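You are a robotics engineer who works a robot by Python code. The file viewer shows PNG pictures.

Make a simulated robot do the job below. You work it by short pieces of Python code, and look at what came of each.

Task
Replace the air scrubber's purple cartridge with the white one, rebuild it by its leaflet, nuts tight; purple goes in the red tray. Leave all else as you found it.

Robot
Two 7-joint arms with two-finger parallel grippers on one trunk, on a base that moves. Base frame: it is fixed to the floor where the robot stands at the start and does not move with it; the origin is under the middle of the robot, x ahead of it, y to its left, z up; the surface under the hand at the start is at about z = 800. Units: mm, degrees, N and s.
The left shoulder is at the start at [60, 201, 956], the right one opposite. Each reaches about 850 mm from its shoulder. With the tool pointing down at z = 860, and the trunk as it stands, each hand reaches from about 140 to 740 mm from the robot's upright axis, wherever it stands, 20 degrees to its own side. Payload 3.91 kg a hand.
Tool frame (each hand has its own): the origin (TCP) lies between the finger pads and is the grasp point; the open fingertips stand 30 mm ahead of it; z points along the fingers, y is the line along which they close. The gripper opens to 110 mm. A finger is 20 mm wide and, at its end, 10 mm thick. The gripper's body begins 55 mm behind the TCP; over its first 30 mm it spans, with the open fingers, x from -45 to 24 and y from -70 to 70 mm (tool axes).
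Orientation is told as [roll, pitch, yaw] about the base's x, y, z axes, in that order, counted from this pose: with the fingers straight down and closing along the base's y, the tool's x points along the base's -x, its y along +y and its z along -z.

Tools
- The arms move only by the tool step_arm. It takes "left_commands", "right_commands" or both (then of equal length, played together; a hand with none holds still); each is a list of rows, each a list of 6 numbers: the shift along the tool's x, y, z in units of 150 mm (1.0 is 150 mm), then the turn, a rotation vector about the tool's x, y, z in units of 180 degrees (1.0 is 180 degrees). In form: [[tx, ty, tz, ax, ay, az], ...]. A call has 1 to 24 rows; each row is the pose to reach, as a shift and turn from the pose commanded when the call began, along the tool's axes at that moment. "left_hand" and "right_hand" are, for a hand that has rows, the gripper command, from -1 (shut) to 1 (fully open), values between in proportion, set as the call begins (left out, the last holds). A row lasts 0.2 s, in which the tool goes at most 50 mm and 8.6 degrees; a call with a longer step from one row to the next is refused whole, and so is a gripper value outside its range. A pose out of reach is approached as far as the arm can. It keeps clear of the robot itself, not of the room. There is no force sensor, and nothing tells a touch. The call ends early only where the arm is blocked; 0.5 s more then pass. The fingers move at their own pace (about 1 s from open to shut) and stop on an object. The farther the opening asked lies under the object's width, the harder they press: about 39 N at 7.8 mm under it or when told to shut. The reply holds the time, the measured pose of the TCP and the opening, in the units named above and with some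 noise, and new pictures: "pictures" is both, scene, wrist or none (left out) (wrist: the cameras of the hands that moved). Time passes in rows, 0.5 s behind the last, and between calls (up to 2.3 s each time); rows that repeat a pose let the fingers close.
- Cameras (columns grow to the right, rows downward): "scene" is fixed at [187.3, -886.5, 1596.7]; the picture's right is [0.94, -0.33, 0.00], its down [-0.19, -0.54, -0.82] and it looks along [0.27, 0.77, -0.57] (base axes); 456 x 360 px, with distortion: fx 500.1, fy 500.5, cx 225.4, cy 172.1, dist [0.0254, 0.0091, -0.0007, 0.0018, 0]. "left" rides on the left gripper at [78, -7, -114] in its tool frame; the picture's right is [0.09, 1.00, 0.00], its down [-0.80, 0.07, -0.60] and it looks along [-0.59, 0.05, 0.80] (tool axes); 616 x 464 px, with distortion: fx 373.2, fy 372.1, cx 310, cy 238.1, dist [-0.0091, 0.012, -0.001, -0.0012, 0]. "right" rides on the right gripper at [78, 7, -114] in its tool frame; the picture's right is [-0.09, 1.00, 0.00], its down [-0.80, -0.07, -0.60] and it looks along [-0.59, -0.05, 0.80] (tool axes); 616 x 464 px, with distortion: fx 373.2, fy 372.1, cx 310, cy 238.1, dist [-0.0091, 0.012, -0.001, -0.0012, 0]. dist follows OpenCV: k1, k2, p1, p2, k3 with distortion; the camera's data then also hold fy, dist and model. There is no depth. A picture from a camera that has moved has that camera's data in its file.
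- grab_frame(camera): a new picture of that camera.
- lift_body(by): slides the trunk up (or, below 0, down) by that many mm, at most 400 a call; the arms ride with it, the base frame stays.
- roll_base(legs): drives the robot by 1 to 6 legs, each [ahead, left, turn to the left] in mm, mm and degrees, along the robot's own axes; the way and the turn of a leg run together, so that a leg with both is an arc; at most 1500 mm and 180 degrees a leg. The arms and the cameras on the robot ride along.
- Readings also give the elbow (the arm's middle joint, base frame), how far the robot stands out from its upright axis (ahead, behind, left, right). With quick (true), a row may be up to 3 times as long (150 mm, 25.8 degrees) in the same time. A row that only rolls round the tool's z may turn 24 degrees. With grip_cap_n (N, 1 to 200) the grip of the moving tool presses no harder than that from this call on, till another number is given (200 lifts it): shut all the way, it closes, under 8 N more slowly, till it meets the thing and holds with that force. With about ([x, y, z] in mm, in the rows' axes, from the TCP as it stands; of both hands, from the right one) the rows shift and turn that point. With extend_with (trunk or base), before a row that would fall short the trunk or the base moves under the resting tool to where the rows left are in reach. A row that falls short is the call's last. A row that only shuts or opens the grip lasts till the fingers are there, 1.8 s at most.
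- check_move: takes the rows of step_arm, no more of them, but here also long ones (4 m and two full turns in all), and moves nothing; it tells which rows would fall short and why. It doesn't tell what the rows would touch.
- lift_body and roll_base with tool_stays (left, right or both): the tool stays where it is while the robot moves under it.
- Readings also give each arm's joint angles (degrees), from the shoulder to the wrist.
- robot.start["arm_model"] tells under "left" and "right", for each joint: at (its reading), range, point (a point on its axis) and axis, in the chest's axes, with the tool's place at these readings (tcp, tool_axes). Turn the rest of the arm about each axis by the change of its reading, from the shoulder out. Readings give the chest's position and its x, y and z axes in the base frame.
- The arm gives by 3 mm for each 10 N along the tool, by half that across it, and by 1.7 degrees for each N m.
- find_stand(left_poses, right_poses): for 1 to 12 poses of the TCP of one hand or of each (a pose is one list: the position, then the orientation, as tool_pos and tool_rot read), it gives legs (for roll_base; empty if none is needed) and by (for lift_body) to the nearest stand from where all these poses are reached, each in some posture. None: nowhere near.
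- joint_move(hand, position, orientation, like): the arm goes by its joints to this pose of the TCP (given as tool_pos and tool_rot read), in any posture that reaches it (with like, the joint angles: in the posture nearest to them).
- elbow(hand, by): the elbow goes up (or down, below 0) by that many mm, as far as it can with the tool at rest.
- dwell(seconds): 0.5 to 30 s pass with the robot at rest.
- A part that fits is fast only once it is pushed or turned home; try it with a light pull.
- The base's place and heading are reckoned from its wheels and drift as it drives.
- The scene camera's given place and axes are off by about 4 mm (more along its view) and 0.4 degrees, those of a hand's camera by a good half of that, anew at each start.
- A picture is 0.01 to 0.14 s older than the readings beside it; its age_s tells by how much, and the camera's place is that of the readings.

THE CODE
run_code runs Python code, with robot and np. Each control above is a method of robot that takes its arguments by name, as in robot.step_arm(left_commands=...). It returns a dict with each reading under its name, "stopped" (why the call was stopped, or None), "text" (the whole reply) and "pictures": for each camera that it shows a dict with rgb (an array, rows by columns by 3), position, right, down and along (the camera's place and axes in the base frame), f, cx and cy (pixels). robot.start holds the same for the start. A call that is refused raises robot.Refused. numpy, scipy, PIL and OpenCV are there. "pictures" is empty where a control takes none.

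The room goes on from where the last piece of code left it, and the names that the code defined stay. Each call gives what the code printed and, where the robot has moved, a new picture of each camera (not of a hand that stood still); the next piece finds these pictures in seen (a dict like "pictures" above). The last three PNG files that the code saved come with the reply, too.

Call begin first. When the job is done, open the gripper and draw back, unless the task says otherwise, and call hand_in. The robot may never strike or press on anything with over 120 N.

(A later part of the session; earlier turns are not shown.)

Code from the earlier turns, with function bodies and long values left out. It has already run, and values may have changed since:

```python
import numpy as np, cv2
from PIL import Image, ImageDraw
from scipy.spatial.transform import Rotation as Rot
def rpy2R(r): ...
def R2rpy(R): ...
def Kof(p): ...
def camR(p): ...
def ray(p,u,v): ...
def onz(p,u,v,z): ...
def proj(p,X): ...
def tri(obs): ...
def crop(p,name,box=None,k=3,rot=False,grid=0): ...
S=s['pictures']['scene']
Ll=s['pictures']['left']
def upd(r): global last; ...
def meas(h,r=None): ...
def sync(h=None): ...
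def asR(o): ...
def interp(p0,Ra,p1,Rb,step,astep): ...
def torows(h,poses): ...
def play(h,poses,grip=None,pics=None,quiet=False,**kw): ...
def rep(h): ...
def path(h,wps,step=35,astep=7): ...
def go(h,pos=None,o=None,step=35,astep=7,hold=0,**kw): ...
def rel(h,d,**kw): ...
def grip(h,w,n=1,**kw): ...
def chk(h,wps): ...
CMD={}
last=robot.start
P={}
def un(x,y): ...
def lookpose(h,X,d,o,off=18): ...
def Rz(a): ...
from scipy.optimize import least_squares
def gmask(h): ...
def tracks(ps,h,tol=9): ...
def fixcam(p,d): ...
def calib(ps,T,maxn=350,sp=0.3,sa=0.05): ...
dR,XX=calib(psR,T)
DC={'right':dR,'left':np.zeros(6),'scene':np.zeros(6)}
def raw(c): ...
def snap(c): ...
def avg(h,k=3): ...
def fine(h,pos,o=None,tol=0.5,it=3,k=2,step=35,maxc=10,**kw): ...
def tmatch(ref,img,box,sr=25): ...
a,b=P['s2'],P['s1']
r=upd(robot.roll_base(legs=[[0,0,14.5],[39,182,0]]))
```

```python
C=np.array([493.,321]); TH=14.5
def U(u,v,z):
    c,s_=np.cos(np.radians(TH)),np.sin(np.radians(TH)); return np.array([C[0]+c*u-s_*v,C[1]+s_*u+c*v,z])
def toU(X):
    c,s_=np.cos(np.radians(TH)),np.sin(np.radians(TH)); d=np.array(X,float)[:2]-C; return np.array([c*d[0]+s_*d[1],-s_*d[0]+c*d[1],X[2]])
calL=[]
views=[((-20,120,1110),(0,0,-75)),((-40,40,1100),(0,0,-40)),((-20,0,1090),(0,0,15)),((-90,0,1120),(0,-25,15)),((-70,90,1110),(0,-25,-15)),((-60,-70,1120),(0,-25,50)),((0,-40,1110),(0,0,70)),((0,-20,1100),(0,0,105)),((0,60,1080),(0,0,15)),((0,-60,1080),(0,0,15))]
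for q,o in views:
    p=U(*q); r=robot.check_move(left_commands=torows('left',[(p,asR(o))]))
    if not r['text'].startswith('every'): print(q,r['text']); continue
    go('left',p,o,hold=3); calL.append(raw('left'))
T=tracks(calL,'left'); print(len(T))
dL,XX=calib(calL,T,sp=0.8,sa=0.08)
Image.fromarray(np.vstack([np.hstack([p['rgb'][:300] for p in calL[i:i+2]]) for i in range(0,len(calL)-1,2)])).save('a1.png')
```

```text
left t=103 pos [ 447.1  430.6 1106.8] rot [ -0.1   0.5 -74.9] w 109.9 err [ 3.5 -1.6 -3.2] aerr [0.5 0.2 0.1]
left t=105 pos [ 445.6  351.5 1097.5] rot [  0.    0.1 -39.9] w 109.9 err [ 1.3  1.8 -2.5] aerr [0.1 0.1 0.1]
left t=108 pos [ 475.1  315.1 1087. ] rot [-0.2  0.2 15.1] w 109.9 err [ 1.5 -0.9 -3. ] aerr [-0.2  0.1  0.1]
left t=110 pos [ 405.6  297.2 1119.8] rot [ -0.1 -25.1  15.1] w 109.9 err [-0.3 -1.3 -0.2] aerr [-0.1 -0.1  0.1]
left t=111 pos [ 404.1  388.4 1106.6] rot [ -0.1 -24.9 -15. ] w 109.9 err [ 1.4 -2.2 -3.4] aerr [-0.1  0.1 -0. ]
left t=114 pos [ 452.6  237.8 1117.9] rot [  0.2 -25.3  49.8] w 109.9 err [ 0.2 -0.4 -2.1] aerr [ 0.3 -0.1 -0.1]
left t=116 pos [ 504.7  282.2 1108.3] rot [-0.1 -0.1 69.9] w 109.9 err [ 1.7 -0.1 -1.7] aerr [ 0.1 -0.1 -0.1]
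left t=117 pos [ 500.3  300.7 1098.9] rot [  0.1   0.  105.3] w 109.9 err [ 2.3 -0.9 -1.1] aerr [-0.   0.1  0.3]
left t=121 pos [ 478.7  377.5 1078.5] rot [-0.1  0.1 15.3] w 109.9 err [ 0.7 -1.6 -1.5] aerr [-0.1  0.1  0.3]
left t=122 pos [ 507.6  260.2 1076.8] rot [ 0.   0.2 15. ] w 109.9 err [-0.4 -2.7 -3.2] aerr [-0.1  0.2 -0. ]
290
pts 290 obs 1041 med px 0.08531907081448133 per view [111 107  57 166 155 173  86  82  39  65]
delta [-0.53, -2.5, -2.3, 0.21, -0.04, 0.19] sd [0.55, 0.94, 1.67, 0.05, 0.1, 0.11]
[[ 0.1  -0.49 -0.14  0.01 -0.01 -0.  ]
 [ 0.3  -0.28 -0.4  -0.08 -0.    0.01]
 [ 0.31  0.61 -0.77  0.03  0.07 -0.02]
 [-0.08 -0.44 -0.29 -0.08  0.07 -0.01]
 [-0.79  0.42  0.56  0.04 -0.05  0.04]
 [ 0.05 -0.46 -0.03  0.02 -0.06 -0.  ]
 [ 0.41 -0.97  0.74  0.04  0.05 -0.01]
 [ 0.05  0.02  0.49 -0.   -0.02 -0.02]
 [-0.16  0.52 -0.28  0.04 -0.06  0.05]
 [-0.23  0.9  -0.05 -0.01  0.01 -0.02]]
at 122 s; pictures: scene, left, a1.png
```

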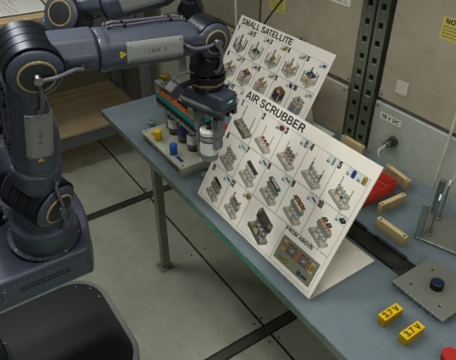

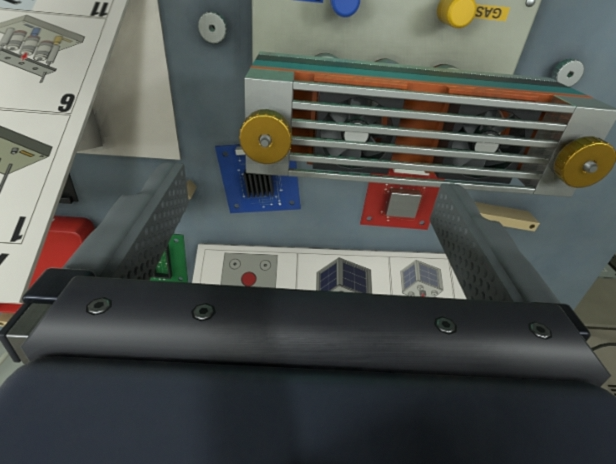

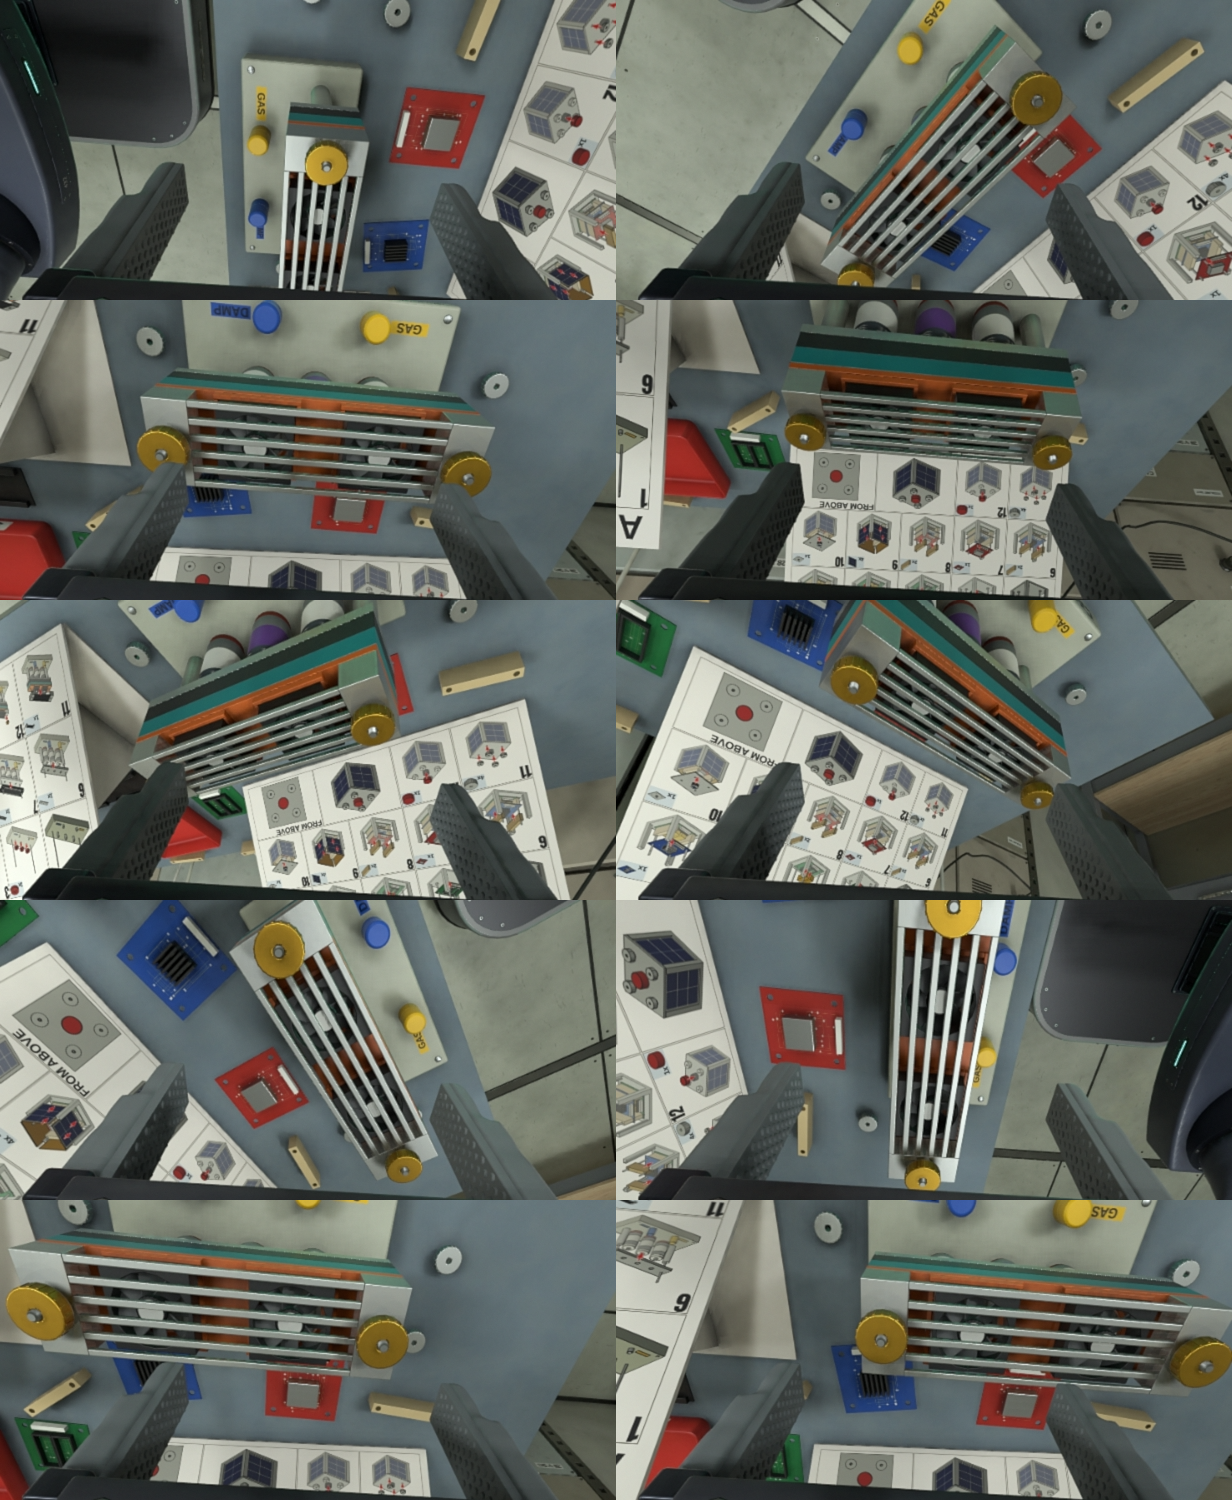

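```python
DC['left']=dL
VL=[fixcam(p,dL) for p in calL]
lib5=r'''
def circ(c,r,n=48):
    t=np.linspace(0,2*np.pi,n); return np.array(c)+np.c_[r*np.cos(t),r*np.sin(t),0*t]
def tile(p,X,half=40,k=4,lines=(),lab=''):
    c=np.round(proj(p,X)[0]).astype(int); box=(c[0]-half,c[1]-half,c[0]+half,c[1]+half)
    im=Image.fromarray(p['rgb']).crop(box).resize((2*half*k,2*half*k),Image.BICUBIC); d=ImageDraw.Draw(im)
    for L in lines:
        uv=(proj(p,L)+.5-box[:2])*k
        if len(uv)==1: x,y=uv[0]; d.line([(x-4,y),(x+4,y)],fill=(255,0,255)); d.line([(x,y-4),(x,y+4)],fill=(255,0,255))
        else: d.line([tuple(a) for a in uv],fill=(255,0,255))
    d.text((3,3),lab+' o=%d,%d'%box[:2],fill=(0,255,0)); return np.array(im)
def mosaic(ts,name,cols=4):
    ts=list(ts)
    while len(ts)%cols: ts.append(ts[0]*0)
    Image.fromarray(np.vstack([np.hstack(ts[i:i+cols]) for i in range(0,len(ts),cols)])).save(name)
def brassedge(p,X,h,rad=19):
    # sub-pixel outline of the brass blob near X
    k=4; c=proj(p,X)[0]; dist=np.linalg.norm(np.array(X)-p['position']); half=int(rad*1.6*373/dist)+6
    box=(int(c[0])-half,int(c[1])-half,int(c[0])+half,int(c[1])+half)
    a=np.array(Image.fromarray(p['rgb']).crop(box).resize((2*half*k,2*half*k),Image.BICUBIC)).astype(float)
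    R_,G_,B_=a[...,0],a[...,1],a[...,2]
    m=((G_-B_)>0.33*(G_+8))&(G_>0.62*R_)&(G_<1.15*R_)
    n_,lab,st,ce=cv2.connectedComponentsWithStats(m.astype(np.uint8))
    if n_<2: return None
    i=1+np.argmax(st[1:,4]); cs,_=cv2.findContours((lab==i).astype(np.uint8),cv2.RETR_EXTERNAL,cv2.CHAIN_APPROX_NONE)
    pts=(max(cs,key=len)[::4,0,:]+.5)/k-.5+box[:2]
    ok=(pts[:,0]>2)&(pts[:,0]<613)&(pts[:,1]>2)&(pts[:,1]<460)
    return pts[ok]
def cylres(p,pts,x,y,zt,r,hh):
    uv=np.vstack([proj(p,circ([x,y,zt],r,90)),proj(p,circ([x,y,zt-hh],r,90))])
    c=uv.mean(0); t=np.linspace(0,2*np.pi,180,endpoint=False); D=np.c_[np.cos(t),np.sin(t)]
    sup=((uv-c)@D.T).max(0); return (((pts-c)@D.T)-sup).max(1)
def fitcyl(obs,x0,fix=None):
    fix=fix or {}; free=[i for i in range(5) if i not in fix]
    def full(y):
        x=np.array(x0,float); x[free]=y
        for i,v in fix.items(): x[i]=v
        return x
    f=lambda y: np.concatenate([cylres(p,pts,*full(y)) for p,pts in obs])
    r=least_squares(f,np.array(x0,float)[free],loss='soft_l1',f_scale=0.7,diff_step=None,x_scale=1.0)
    return full(r.x),np.median(np.abs(r.fun))
'''
open('lib5.py','w').write(lib5); exec(lib5)
NUT={}
for nm,v,idx in(('L',90,[0,1,3,4,5,6,8,9]),('R',-90,[3,5,6,8,9])):
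    X=U(0,v,995); obs=[(VL[i],brassedge(VL[i],X,'left')) for i in idx]
    x,e=fitcyl(obs,[X[0],X[1],998,14,10]); print(nm,np.round(x,2).tolist(),e); NUT[nm]=x
    mosaic([tile(VL[i],x[:3],lines=[circ(x[:3],x[3]),circ(x[:3]-[0,0,x[4]],x[3]),[x[:3]+[0,0,4]]],lab=str(i)) for i in idx],'a%s.png'%nm)
d=NUT['L'][:2]-NUT['R'][:2]; print(np.linalg.norm(d),np.degrees(np.arctan2(-d[0],d[1])),(NUT['L']+NUT['R'])/2)
```

```text
L [463.13, 412.38, 999.26, 13.52, 9.67] 0.8512517014776169
R [510.41, 236.9, 998.51, 14.05, 8.3] 0.6807203099377048
181.73212237163474 15.078129170985267 [486.8 324.6 998.9  13.8   9. ]
at 122 s; pictures: aL.png, aR.png
```

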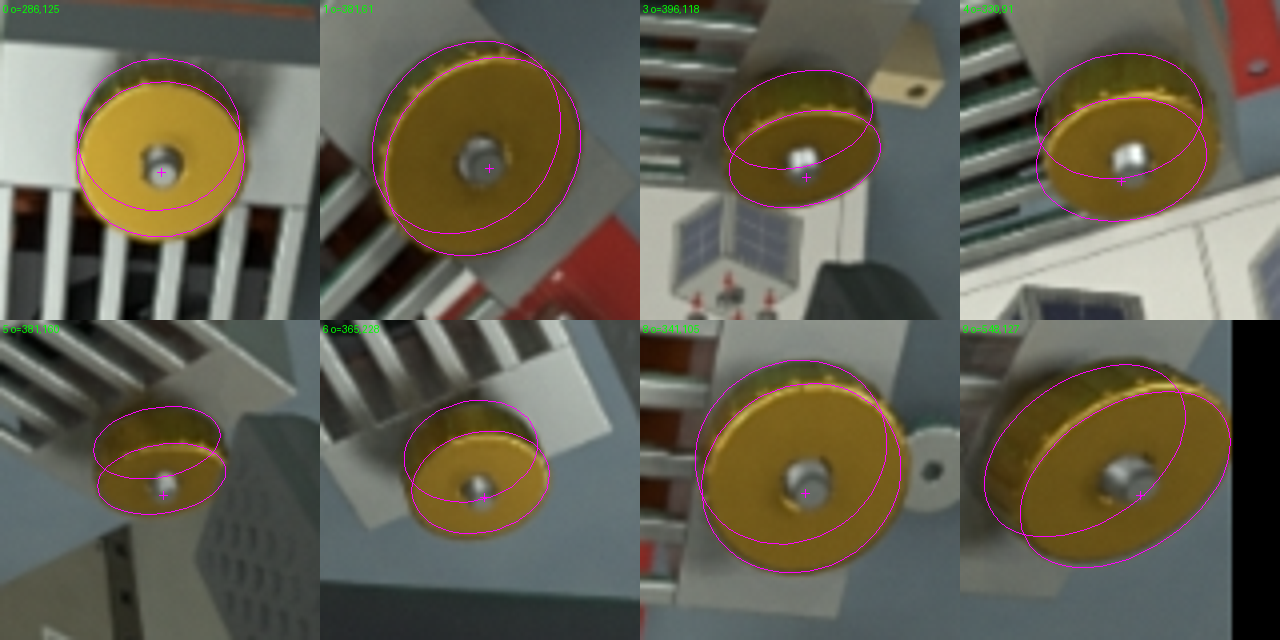

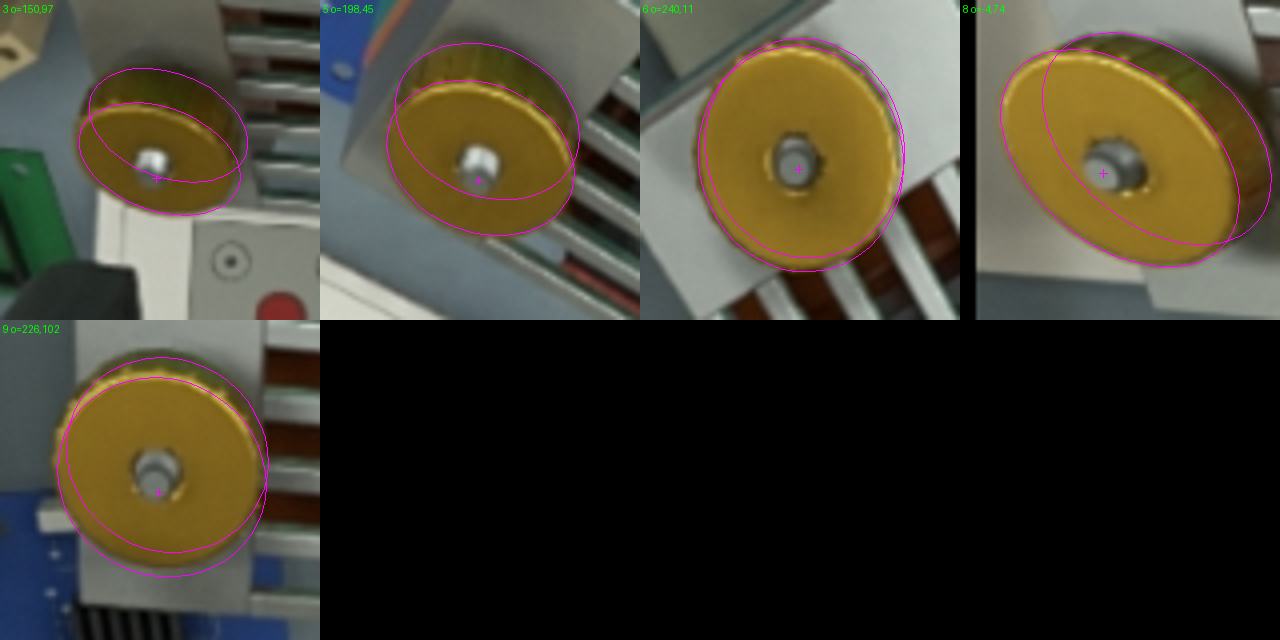

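```python
C=np.array([486.8,324.6]); TH=15.08
o=[0,-55,TH]
p=lookpose('left',U(-30,0,935),250,o); print(toU(p)); 
chk('left',[(U(-110,0,1080),[0,-25,TH]),(p,o)])
o2=[0,-55,TH-90]; p2=lookpose('left',U(0,103,950),225,o2); print(toU(p2))
chk('left',[(U(-60,200,1080),[0,-25,TH-45]),(p2,o2)])
print(last['left_elbow'],last['left_joint angles'])
```

```text
[-131.     7.  1006.6]
every row is in reach
[   7.   180.  1014.3]
every row is in reach
[232.6, 382.4, 1193.1] [-34.4, 54.7, 14.6, 33.4, -27.3, 106.1, 39.7]
at 122 s; pictures: scene
```

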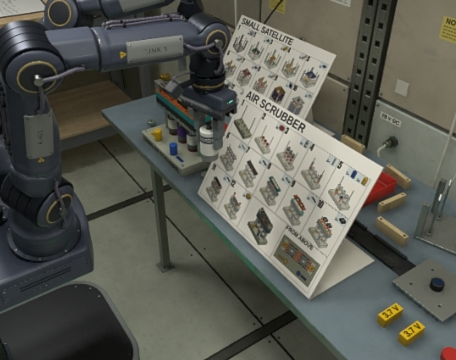

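```python
go('left',U(-120,0,1080),[0,-25,TH])
go('left',U(-125,0,985),[0,-62,TH],hold=3); P['f1']=snap('left')
go('left',U(-130,150,1060),[0,-45,TH-30])
go('left',U(0,220,1040),[0,-55,TH-90])
go('left',U(0,175,1000),[0,-62,TH-90],hold=3); P['e1']=snap('left')
crop(P['f1'],'a1.png',(90,0,530,300),3.4,grid=20); crop(P['e1'],'a2.png',(180,0,440,300),4.5,grid=20)
```

```text
left t=124 pos [ 373.2  290.2 1078.4] rot [  0. -25.  15.] w 109.9 err [ 2.3 -3.2 -1.6] aerr [-0.   0.  -0.1]
left t=126 pos [368.3 292.8 982.8] rot [  0.6 -62.1  14.5] w 109.9 err [ 2.2  0.7 -2.2] aerr [ 0.3 -0.  -0. ]
left t=127 pos [ 325.1  433.7 1061.1] rot [ -0.2 -45.2 -14.8] w 109.9 err [ 2.8 -1.9  1.1] aerr [-0.2 -0.2 -0. ]
left t=130 pos [ 427.8  536.3 1040.5] rot [ -0.1 -54.9 -74.8] w 109.9 err [-1.8 -0.7  0.5] aerr [0.1 0.1 0. ]
left t=131 pos [441.  492.8 999.7] rot [  0.5 -61.9 -75.4] w 109.9 err [-0.3 -0.8 -0.3] aerr [ 0.2 -0.2 -0. ]
at 131 s; pictures: scene, left, a1.png, a2.png
```

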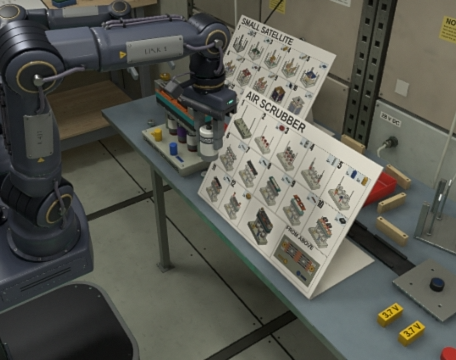

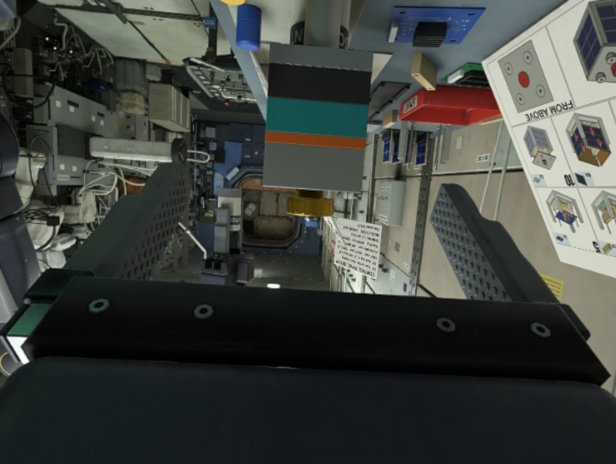

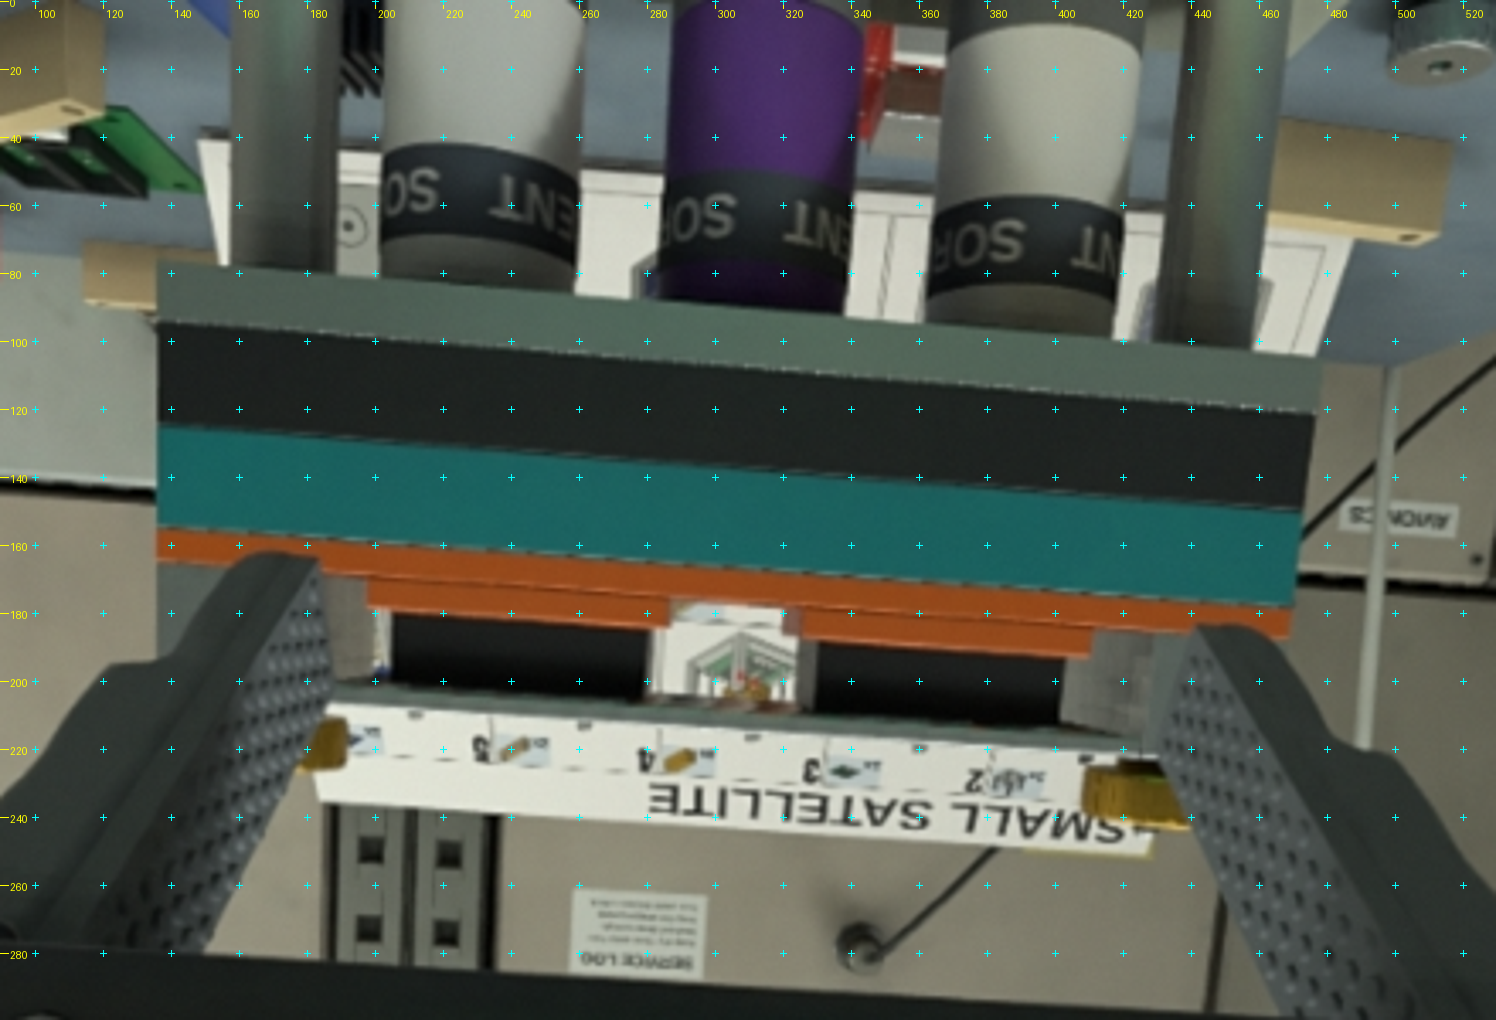

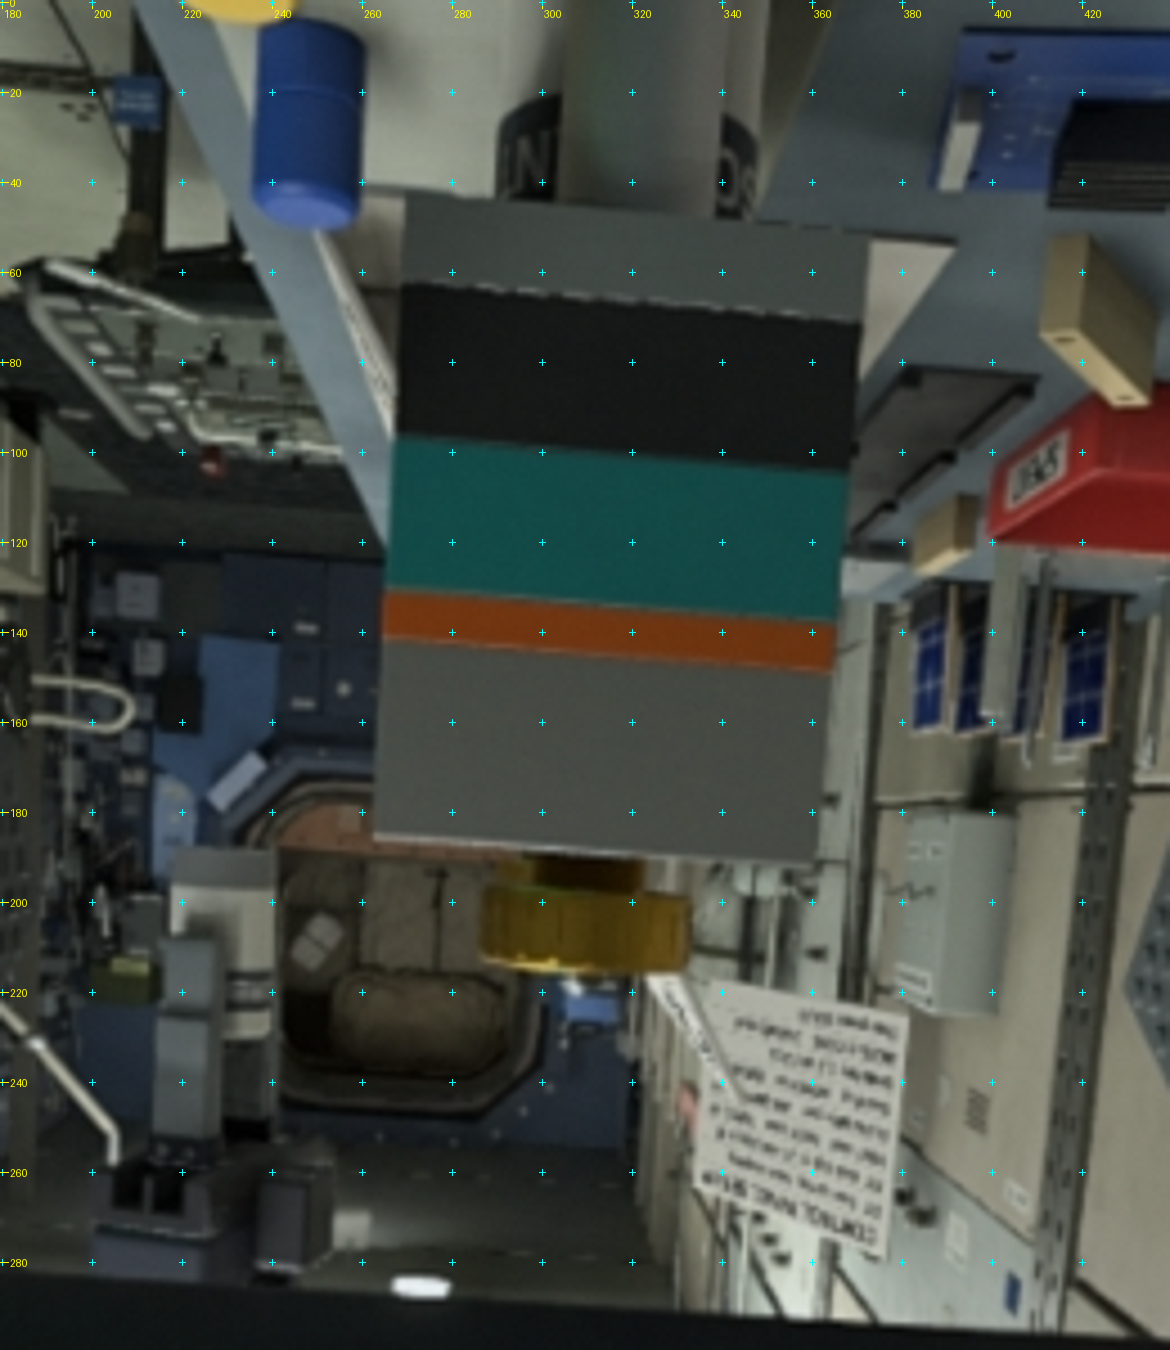

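```python
def onU(p,u,v,axis,val):
    o,d=ray(p,u,v); a=toU(o); b=toU(o+d)-a; return a+b*(val-a[axis])/b[axis]
e,f=P['e1'],P['f1']
print('FL bottom',toU(tri([(e,269.5,42.5),(f,478,104.3)])[0]),'FL orange top',toU(tri([(e,264.3,141.3),(f,468.5,187.3)])[0]))
for nme,a,b in [('bot',(269.5,42.5),(373,52.7)),('plate',(268.5,62),(370.5,71.3)),('black',(267,96),(368.3,104.5)),('teal',(264.8,130.3),(366,138)),('orange',(264.3,141.3),(364.8,148.5)),('top',(262.5,186),(361,191.7))]:
    print(nme,onU(e,*a,1,105),onU(e,*b,1,105))
print('nut',onU(e,286,196,1,91),onU(e,333,199,1,91),onU(e,286,213,1,91),onU(e,333,215.5,1,91),'collar',onU(e,296,193,1,91),onU(e,323,194,1,91))
for nme,a,b in [('bot',(135.5,76.3),(478,104.3)),('orange',(135.3,164.5),(468.5,187.3))]: print(nme,onU(f,*a,0,-28),onU(f,*b,0,-28))
for uv in [(202,40),(260,42),(285.3,45),(341.5,47),(365,55),(422,55),(157.3,40),(188.5,40),(434,60),(462.5,60)]: print(onU(f,*uv,0,0))
```

```text
FL bottom [-28.7 102.6 908.5] FL orange top [-28.5 103.5 959.6]
bot [-28.3 105.  909.8] [ 26.5 105.  910.2]
plate [-28.3 105.  919.5] [ 26.1 105.  919.6]
black [-28.2 105.  936.7] [ 26.5 105.  936.7]
teal [-28.4 105.  954.5] [ 26.8 105.  954.4]
orange [-28.4 105.  960.3] [ 26.7 105.  960. ]
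top [-28.1 105.  984.4] [ 26.7 105.  983.7]
nut [-15.2  91.  989.5] [ 12.8  91.  989.3] [-14.5  91.  999.6] [ 13.6  91.  999.2] collar [ -9.4  91.  987.3] [  6.6  91.  986.8]
bot [ -28.  -104.5  908.2] [-28.  103.2 907.8]
orange [ -28.  -104.5  959.5] [-28.  103.9 959. ]
[  0.  -73.4 875.2]
[  0.  -35.6 873.2]
[  0.  -18.9 873.7]
[  0.   18.5 871.8]
[  0.   34.7 875.5]
[  0.   73.4 872.3]
[   0.  -102.2  877.7]
[  0.  -82.1 876. ]
[  0.   82.  874.8]
[  0.  101.6 873.2]
at 131 s; pictures: none, as the robot has not moved
```

```python
go('left',U(0,260,1080),[0,-45,TH-90])
go('left',U(-120,480,1120),[0,0,TH])
chk('right',[(U(-140,-200,1070),[0,0,TH+15]),(U(-140,200,1070),[0,0,TH+30]),(U(15,255,1000),[0,0,TH+30]),(U(15,255,860),[0,0,TH+30])])
for uv in [(176,74),(156,139),(130,187),(364,45),(275,283),(240,0)]: pass
Q=VL[8]; print([toU(onz(Q,*uv,818)) for uv in[(448,61),(414,140)]])
play('right',path('right',[(U(-140,-200,1070),[0,0,TH+15]),(U(-140,200,1070),[0,0,TH+30]),(U(15,255,1020),[0,0,TH+30])]))
go('right',U(15,255,930),hold=1)
print(last['right_elbow'],toU(last['right_elbow']))
```

```text
left t=132 pos [ 422.8  558.9 1060.8] rot [  0.1 -49.3 -74.3] w 109.9 err [  3.6 -16.7 -19.2] aerr [-4.1 -1.2  0.7]
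left t=135 pos [ 250.   735.4 1083.1] rot [-4.1  0.  15.7] w 109.9 err [  3.9 -21.5 -36.9] aerr [-4.  -1.1  0.6]
right hand would fall short: row 3, 4 (row 3: joint 4, 6 at its end (1 is at the shoulder); short by 84.0 mm and 0.0 degrees; no clear posture reaches the last pose from here; it does with the base 100.0 mm ahead and 0.0 to the left; it does with the tool turned by [30.0, 0.0, 0.0] degrees about the base axes; with extend_with the robot looks for a place from which the rows are in reach)
[array([-15.8, 179. , 818. ]), array([ 61.7, 166.9, 818. ])]
right t=140 pos [ 367.9  532.8 1044.1] rot [ 0.1  0.1 45.3] w 37.0 err [-67.  -41.9  24.1] aerr [-0.   0.1  0.2]
right t=142 pos [368.3 530.4 954.4] rot [ 0.2  0.  45.3] w 37.0 err [-66.6 -44.3  24.4] aerr [0.1 0.1 0.2]
[225.6, 245.9, 1161.1] [-272.7   -8.  1161.1]
at 142 s; pictures: scene, right, left
```

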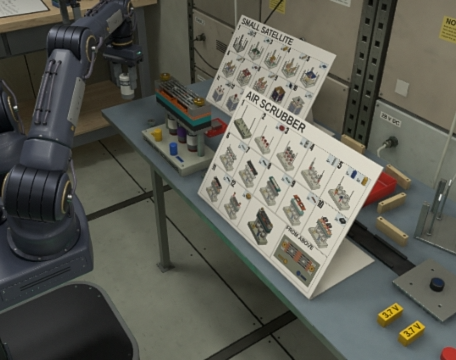

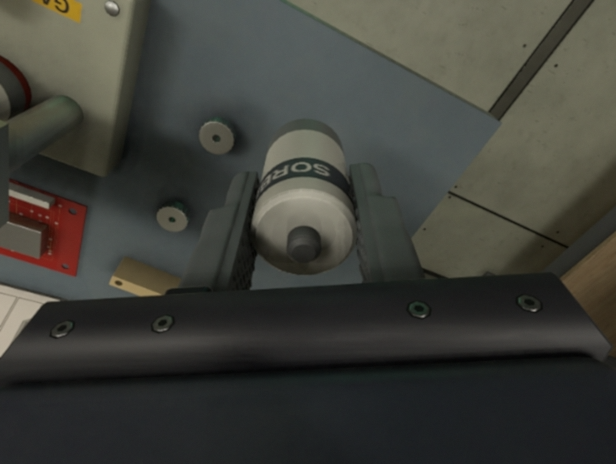

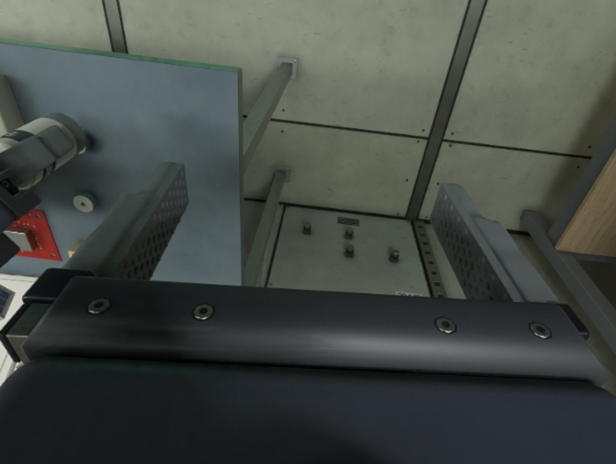

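```python
print(last['text'][:600])
lib6=r'''
def play(h,poses,grip=None,pics=None,quiet=False,check=True,tol=9,**kw):
    i=0
    while i<len(poses):
        ch=[]
        for p,R in poses[i:i+24]:
            if ch and np.degrees(Rot.from_matrix(CMD[h][1].T@R).magnitude())>170: break
            ch.append((p,R))
        rows=torows(h,ch)
        if check and np.abs(rows).max()>0.02:
            c=robot.check_move(**{h+'_commands':rows})
            if not c['text'].startswith('every'): raise RuntimeError('check: '+c['text'])
        a={h+'_commands':rows}
        if grip is not None: a[h+'_hand']=float(grip)
        if pics: a['pictures']=pics
        a.update(kw)
        r=upd(robot.step_arm(**a)); i+=len(ch)
        CMD[h]=ch[-1]
        head=r['text'].split('clock')[0].strip()
        if r['stopped'] or 'short' in r['text'] or np.linalg.norm(meas(h)[0]-CMD[h][0])>tol:
            rep(h); print(r['text']); sync(h); raise RuntimeError('stopped/short: '+str(r['stopped']))
        if head: print('NOTE',head)
    if not quiet: rep(h)
    return r
def rep(h):
    p,R=meas(h); c,Rc=CMD[h]
    print(h,'t=%.0f'%last['clock'],'U',toU(p),'rot',np.array(last[h+'_tool_rot']),'w',last[h+'_width'],'errU',toU(p)-toU(c),'aerr',np.degrees(Rot.from_matrix(R@Rc.T).as_rotvec()))
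'''
open('lib6.py','w').write(lib6); exec(lib6)
sync(); rep('left'); rep('right'); print(last['right_joint angles'],last['left_joint angles'],last['chest position'])
for u,v in [(-60,232),(-50,235),(-60,245)]:
    chk('right',[(U(u,v,930),[0,0,TH+30]),(U(u,v,858),[0,0,TH+30])])
print([toU(onz(seen['left'],*uv,807)) for uv in[(241,68),(0,42),(243,280)]])
```

```text
clock: 141.8
left_tool_pos: [250.3, 735.8, 1082.8]
left_tool_rot: [-4.1, -0.1, 15.7]
left_width: 109.9
left_joint angles: [-106.1, -19.6, -105.1, 68.6, -36.2, 102.9, -8.6]
left_elbow: [-29.0, 614.0, 1217.5]
right_tool_pos: [368.3, 530.4, 954.4]
right_tool_rot: [0.2, 0.0, 45.3]
right_width: 37.0
right_joint angles: [-54.2, 67.7, -13.4, 39.4, -0.7, 88.1, 17.4]
right_elbow: [225.6, 245.9, 1161.1]
right joints allow a turn about the tool's z of: [160.0, -200.0]
trunk travel left (down, up): [-400.0, 190.0]
robot x, y, heading: [-13.1, 188.5, 15.1]
stands out: [507.0, 287.0, 533.0, 294.0]
chest pos
left t=142 U [-121.4  458.6 1082.8] rot [-4.1 -0.1 15.7] w 109.9 errU [0. 0. 0.] aerr [0. 0. 0.]
right t=142 U [-60.9 229.5 954.4] rot [ 0.2  0.  45.3] w 37.0 errU [0. 0. 0.] aerr [0. 0. 0.]
[-54.2, 67.7, -13.4, 39.4, -0.7, 88.1, 17.4] [-106.1, -19.6, -105.1, 68.6, -36.2, 102.9, -8.6] [-10.8, 195.3, 961.1]
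every row is in reach
every row is in reach
every row is in reach
[array([-108.8,  371.4,  807. ]), array([-104.5,  132.6,  807. ]), array([177.6, 371.1, 807. ])]
at 142 s; pictures: scene
```

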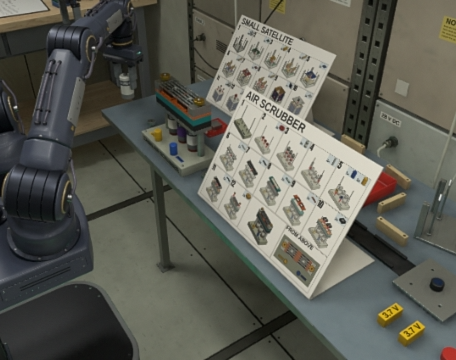

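```python
go('right',U(-50,238,930),[0,0,TH+30],step=20)
go('right',U(-50,238,880),step=15,hold=1)
go('right',U(-50,238,866),step=6,hold=1)
ims=[snap('right')]
for z in (863,861,859.5):
    go('right',U(-50,238,z),step=3,hold=1); ims.append(snap('right'))
    print(tmatch(ims[0]['rgb'],ims[-1]['rgb'],(270,150,340,270),8))
P['wl']=snap('left'); crop(P['wl'],'a1.png',(0,50,200,250),5)
```

```text
right t=143 U [-50.  237.1 931.6] rot [-0.1 -0.3 44.8] w 37.0 errU [-0.  -0.9  1.6] aerr [ 0.1 -0.3 -0.3]
right t=144 U [-49.9 235.9 881.8] rot [ 0.  -0.2 44.8] w 37.0 errU [ 0.1 -2.1  1.8] aerr [ 0.1 -0.1 -0.3]
right t=145 U [-50.8 234.3 867.1] rot [ 0.  -0.2 44.8] w 37.0 errU [-0.8 -3.7  1.1] aerr [ 0.1 -0.1 -0.3]
right t=146 U [-51.3 233.5 864.8] rot [ 0.  -0.2 44.8] w 37.0 errU [-1.3 -4.5  1.8] aerr [ 0.1 -0.1 -0.3]
(array([0., 0.]), np.float32(0.99962467))
right t=146 U [-49.5 234.4 862.2] rot [-0.1 -0.2 44.8] w 37.0 errU [ 0.5 -3.6  1.2] aerr [ 0.1 -0.2 -0.3]
(array([ 0., -0.]), np.float32(0.9995814))
right t=147 U [-49.6 235.8 862.1] rot [ 0.  -0.2 44.8] w 37.0 errU [ 0.4 -2.2  2.6] aerr [ 0.1 -0.1 -0.3]
(array([ 0., -0.]), np.float32(0.99952334))
at 147 s; pictures: scene, right, a1.png
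```

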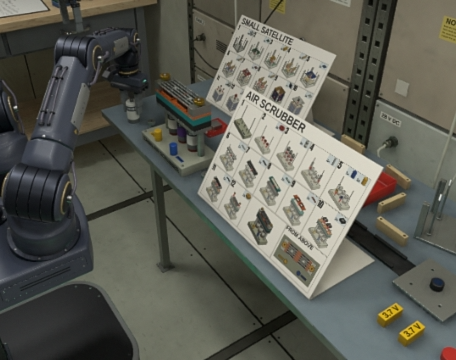

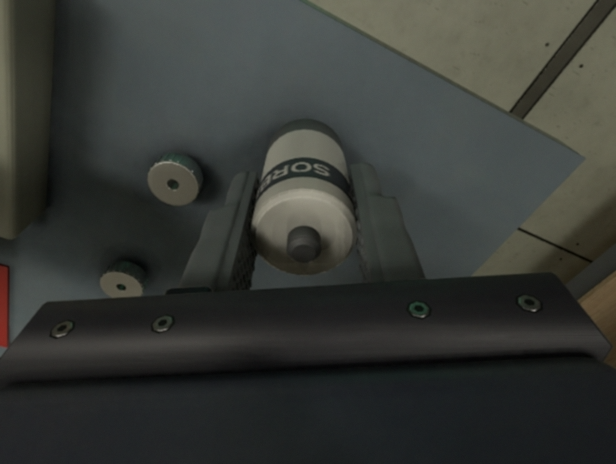

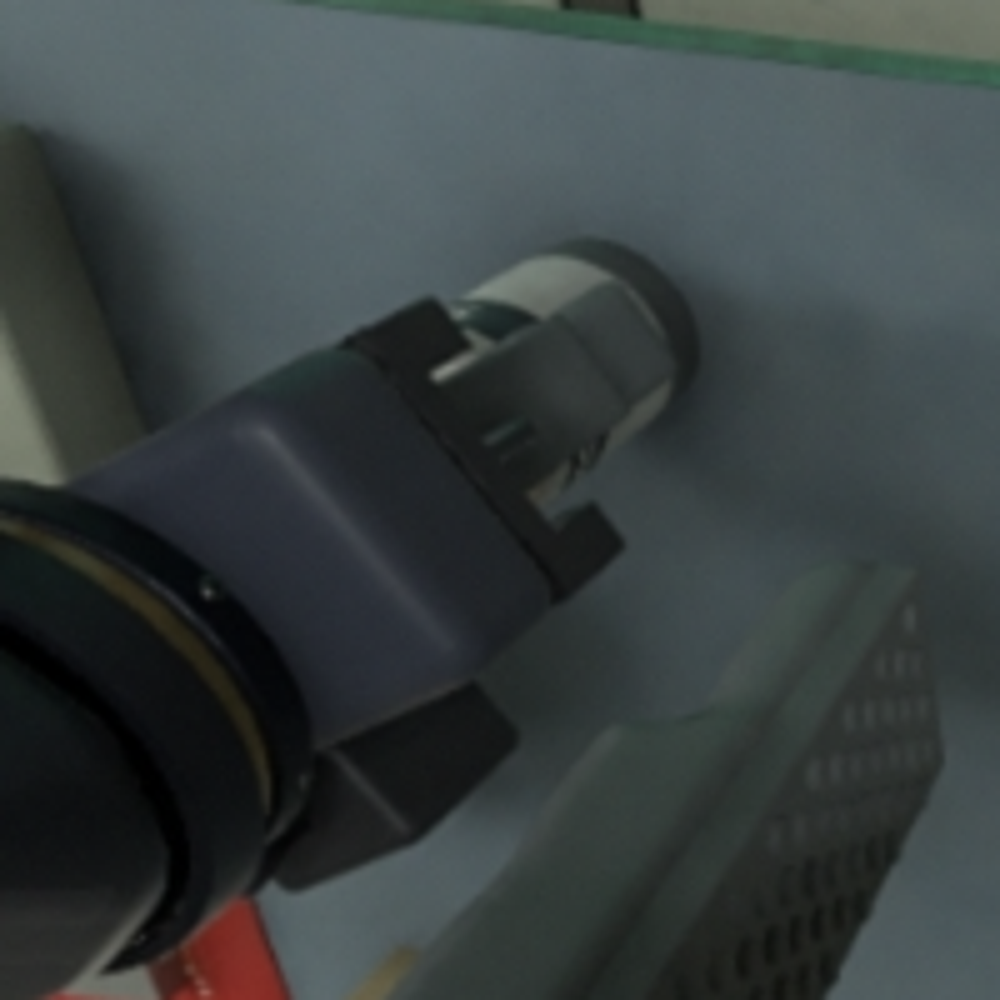

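```python
print([tmatch(ims[0]['rgb'],q['rgb'],(140,145,210,212),10)[0] for q in ims])
grip('right',60,n=4)
q=snap('right'); print('cartridge shift on release',tmatch(ims[-1]['rgb'],q['rgb'],(275,150,335,270),8))
go('right',U(-52,235,930),step=15,hold=1); P['w5']=snap('right')
play('right',path('right',[(U(-140,170,1060),None),(U(-170,-200,1080),[0,0,TH+15])]))
print(last['right_joint angles'])
crop(P['w5'],'a1.png',(130,0,480,280),3,grid=20)
```

```text
[array([0., 0.]), array([-2.8,  3.4]), array([-4.3,  3.8]), array([-5.7,  3.9])]
right t=148 U [-49.7 236.  861.3] rot [-0.1  0.  44.8] w 60.1 errU [ 0.3 -2.   1.8] aerr [-0.1 -0.1 -0.3]
cartridge shift on release (array([-1.6,  1. ]), np.float32(0.9876342))
right t=149 U [-51.1 233.9 931.8] rot [-0.1  0.  44.8] w 60.1 errU [ 0.9 -1.1  1.8] aerr [-0.1 -0.1 -0.3]
right t=154 U [-172.9 -201.9 1080.7] rot [ 0.1 -0.3 29.9] w 60.1 errU [-2.9 -1.9  0.7] aerr [ 0.2 -0.2 -0.2]
[-46.6, -1.9, -25.2, 97.3, -19.2, 91.5, 7.1]
at 154 s; pictures: scene, right, a1.png
```

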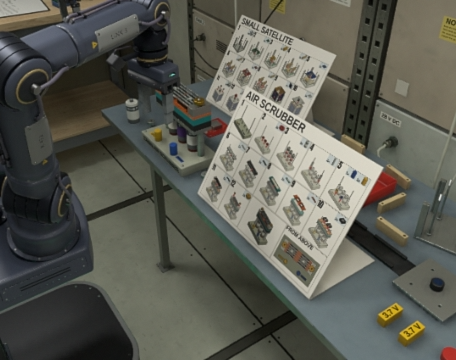

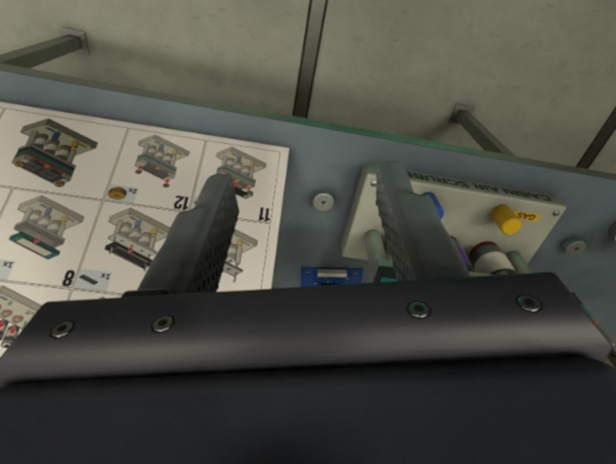

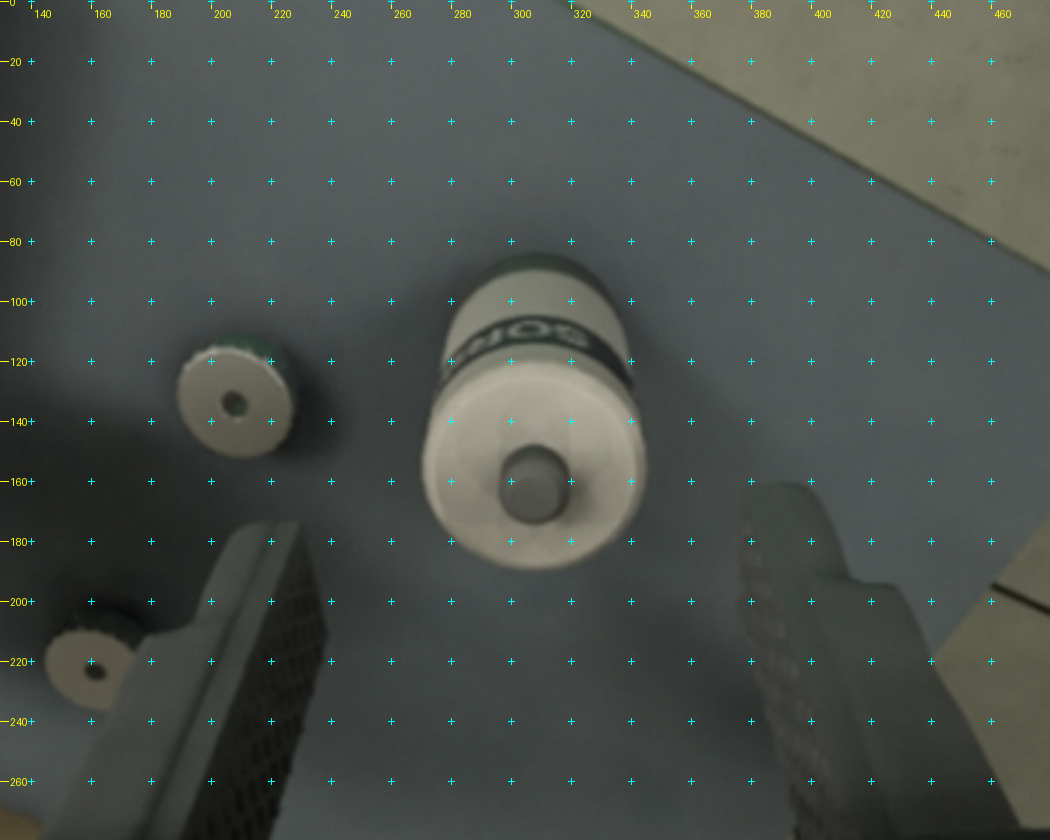

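```python
r=upd(robot.joint_move(hand='left',position=U(-120,380,1160).tolist(),orientation=[0,0,TH],like=[5,0,0,80,-20,97,0])); sync('left'); rep('left'); print(last['left_joint angles'])
grip('left',46,n=1,quiet=True)
go('left',U(0,91,1120),[0,0,TH])
go('left',U(0,91,1060),hold=2); print(last['left_joint angles'])
print([l for l in last['text'].split('\n') if 'allow' in l])
grip('right',110,quiet=True)
go('right',U(-190,-40,1035),[0,-60,TH+30],hold=2); print(last['right_joint angles'],toU(last['right_elbow']))
P['o1']=snap('right'); crop(P['o1'],'a1.png',(130,40,480,300),4,rot=True)
```

```text
left t=157 U [-120.8  380.2 1159.9] rot [ 0.1  0.1 15.2] w 109.9 errU [0. 0. 0.] aerr [0. 0. 0.]
[-9.2, 7.3, -16.0, 63.2, -19.0, 106.6, -12.5]
left t=161 U [   1.3   89.2 1121.4] rot [-0.2  0.1 15.2] w 45.5 errU [ 1.3 -1.8  1.4] aerr [-0.2  0.   0.1]
left t=162 U [   1.5   88.9 1061.9] rot [-0.2  0.1 15.2] w 45.5 errU [ 1.5 -2.1  1.9] aerr [-0.2  0.   0.1]
[-28.2, 34.8, -5.8, 60.5, -15.0, 92.9, 23.7]
["left joints allow a turn about the tool's z of: [210.0, -160.0]"]
right t=165 U [-189.9  -43.  1036. ] rot [  0.  -60.1  44.9] w 110.1 errU [ 0.1 -3.   1. ] aerr [ 0.1 -0.1 -0.2]
[-43.5, -15.0, 3.8, 140.9, -74.9, 23.1, 71.8] [-519.2 -369.3 1241. ]
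at 165 s; pictures: scene, right, left, a1.png
```

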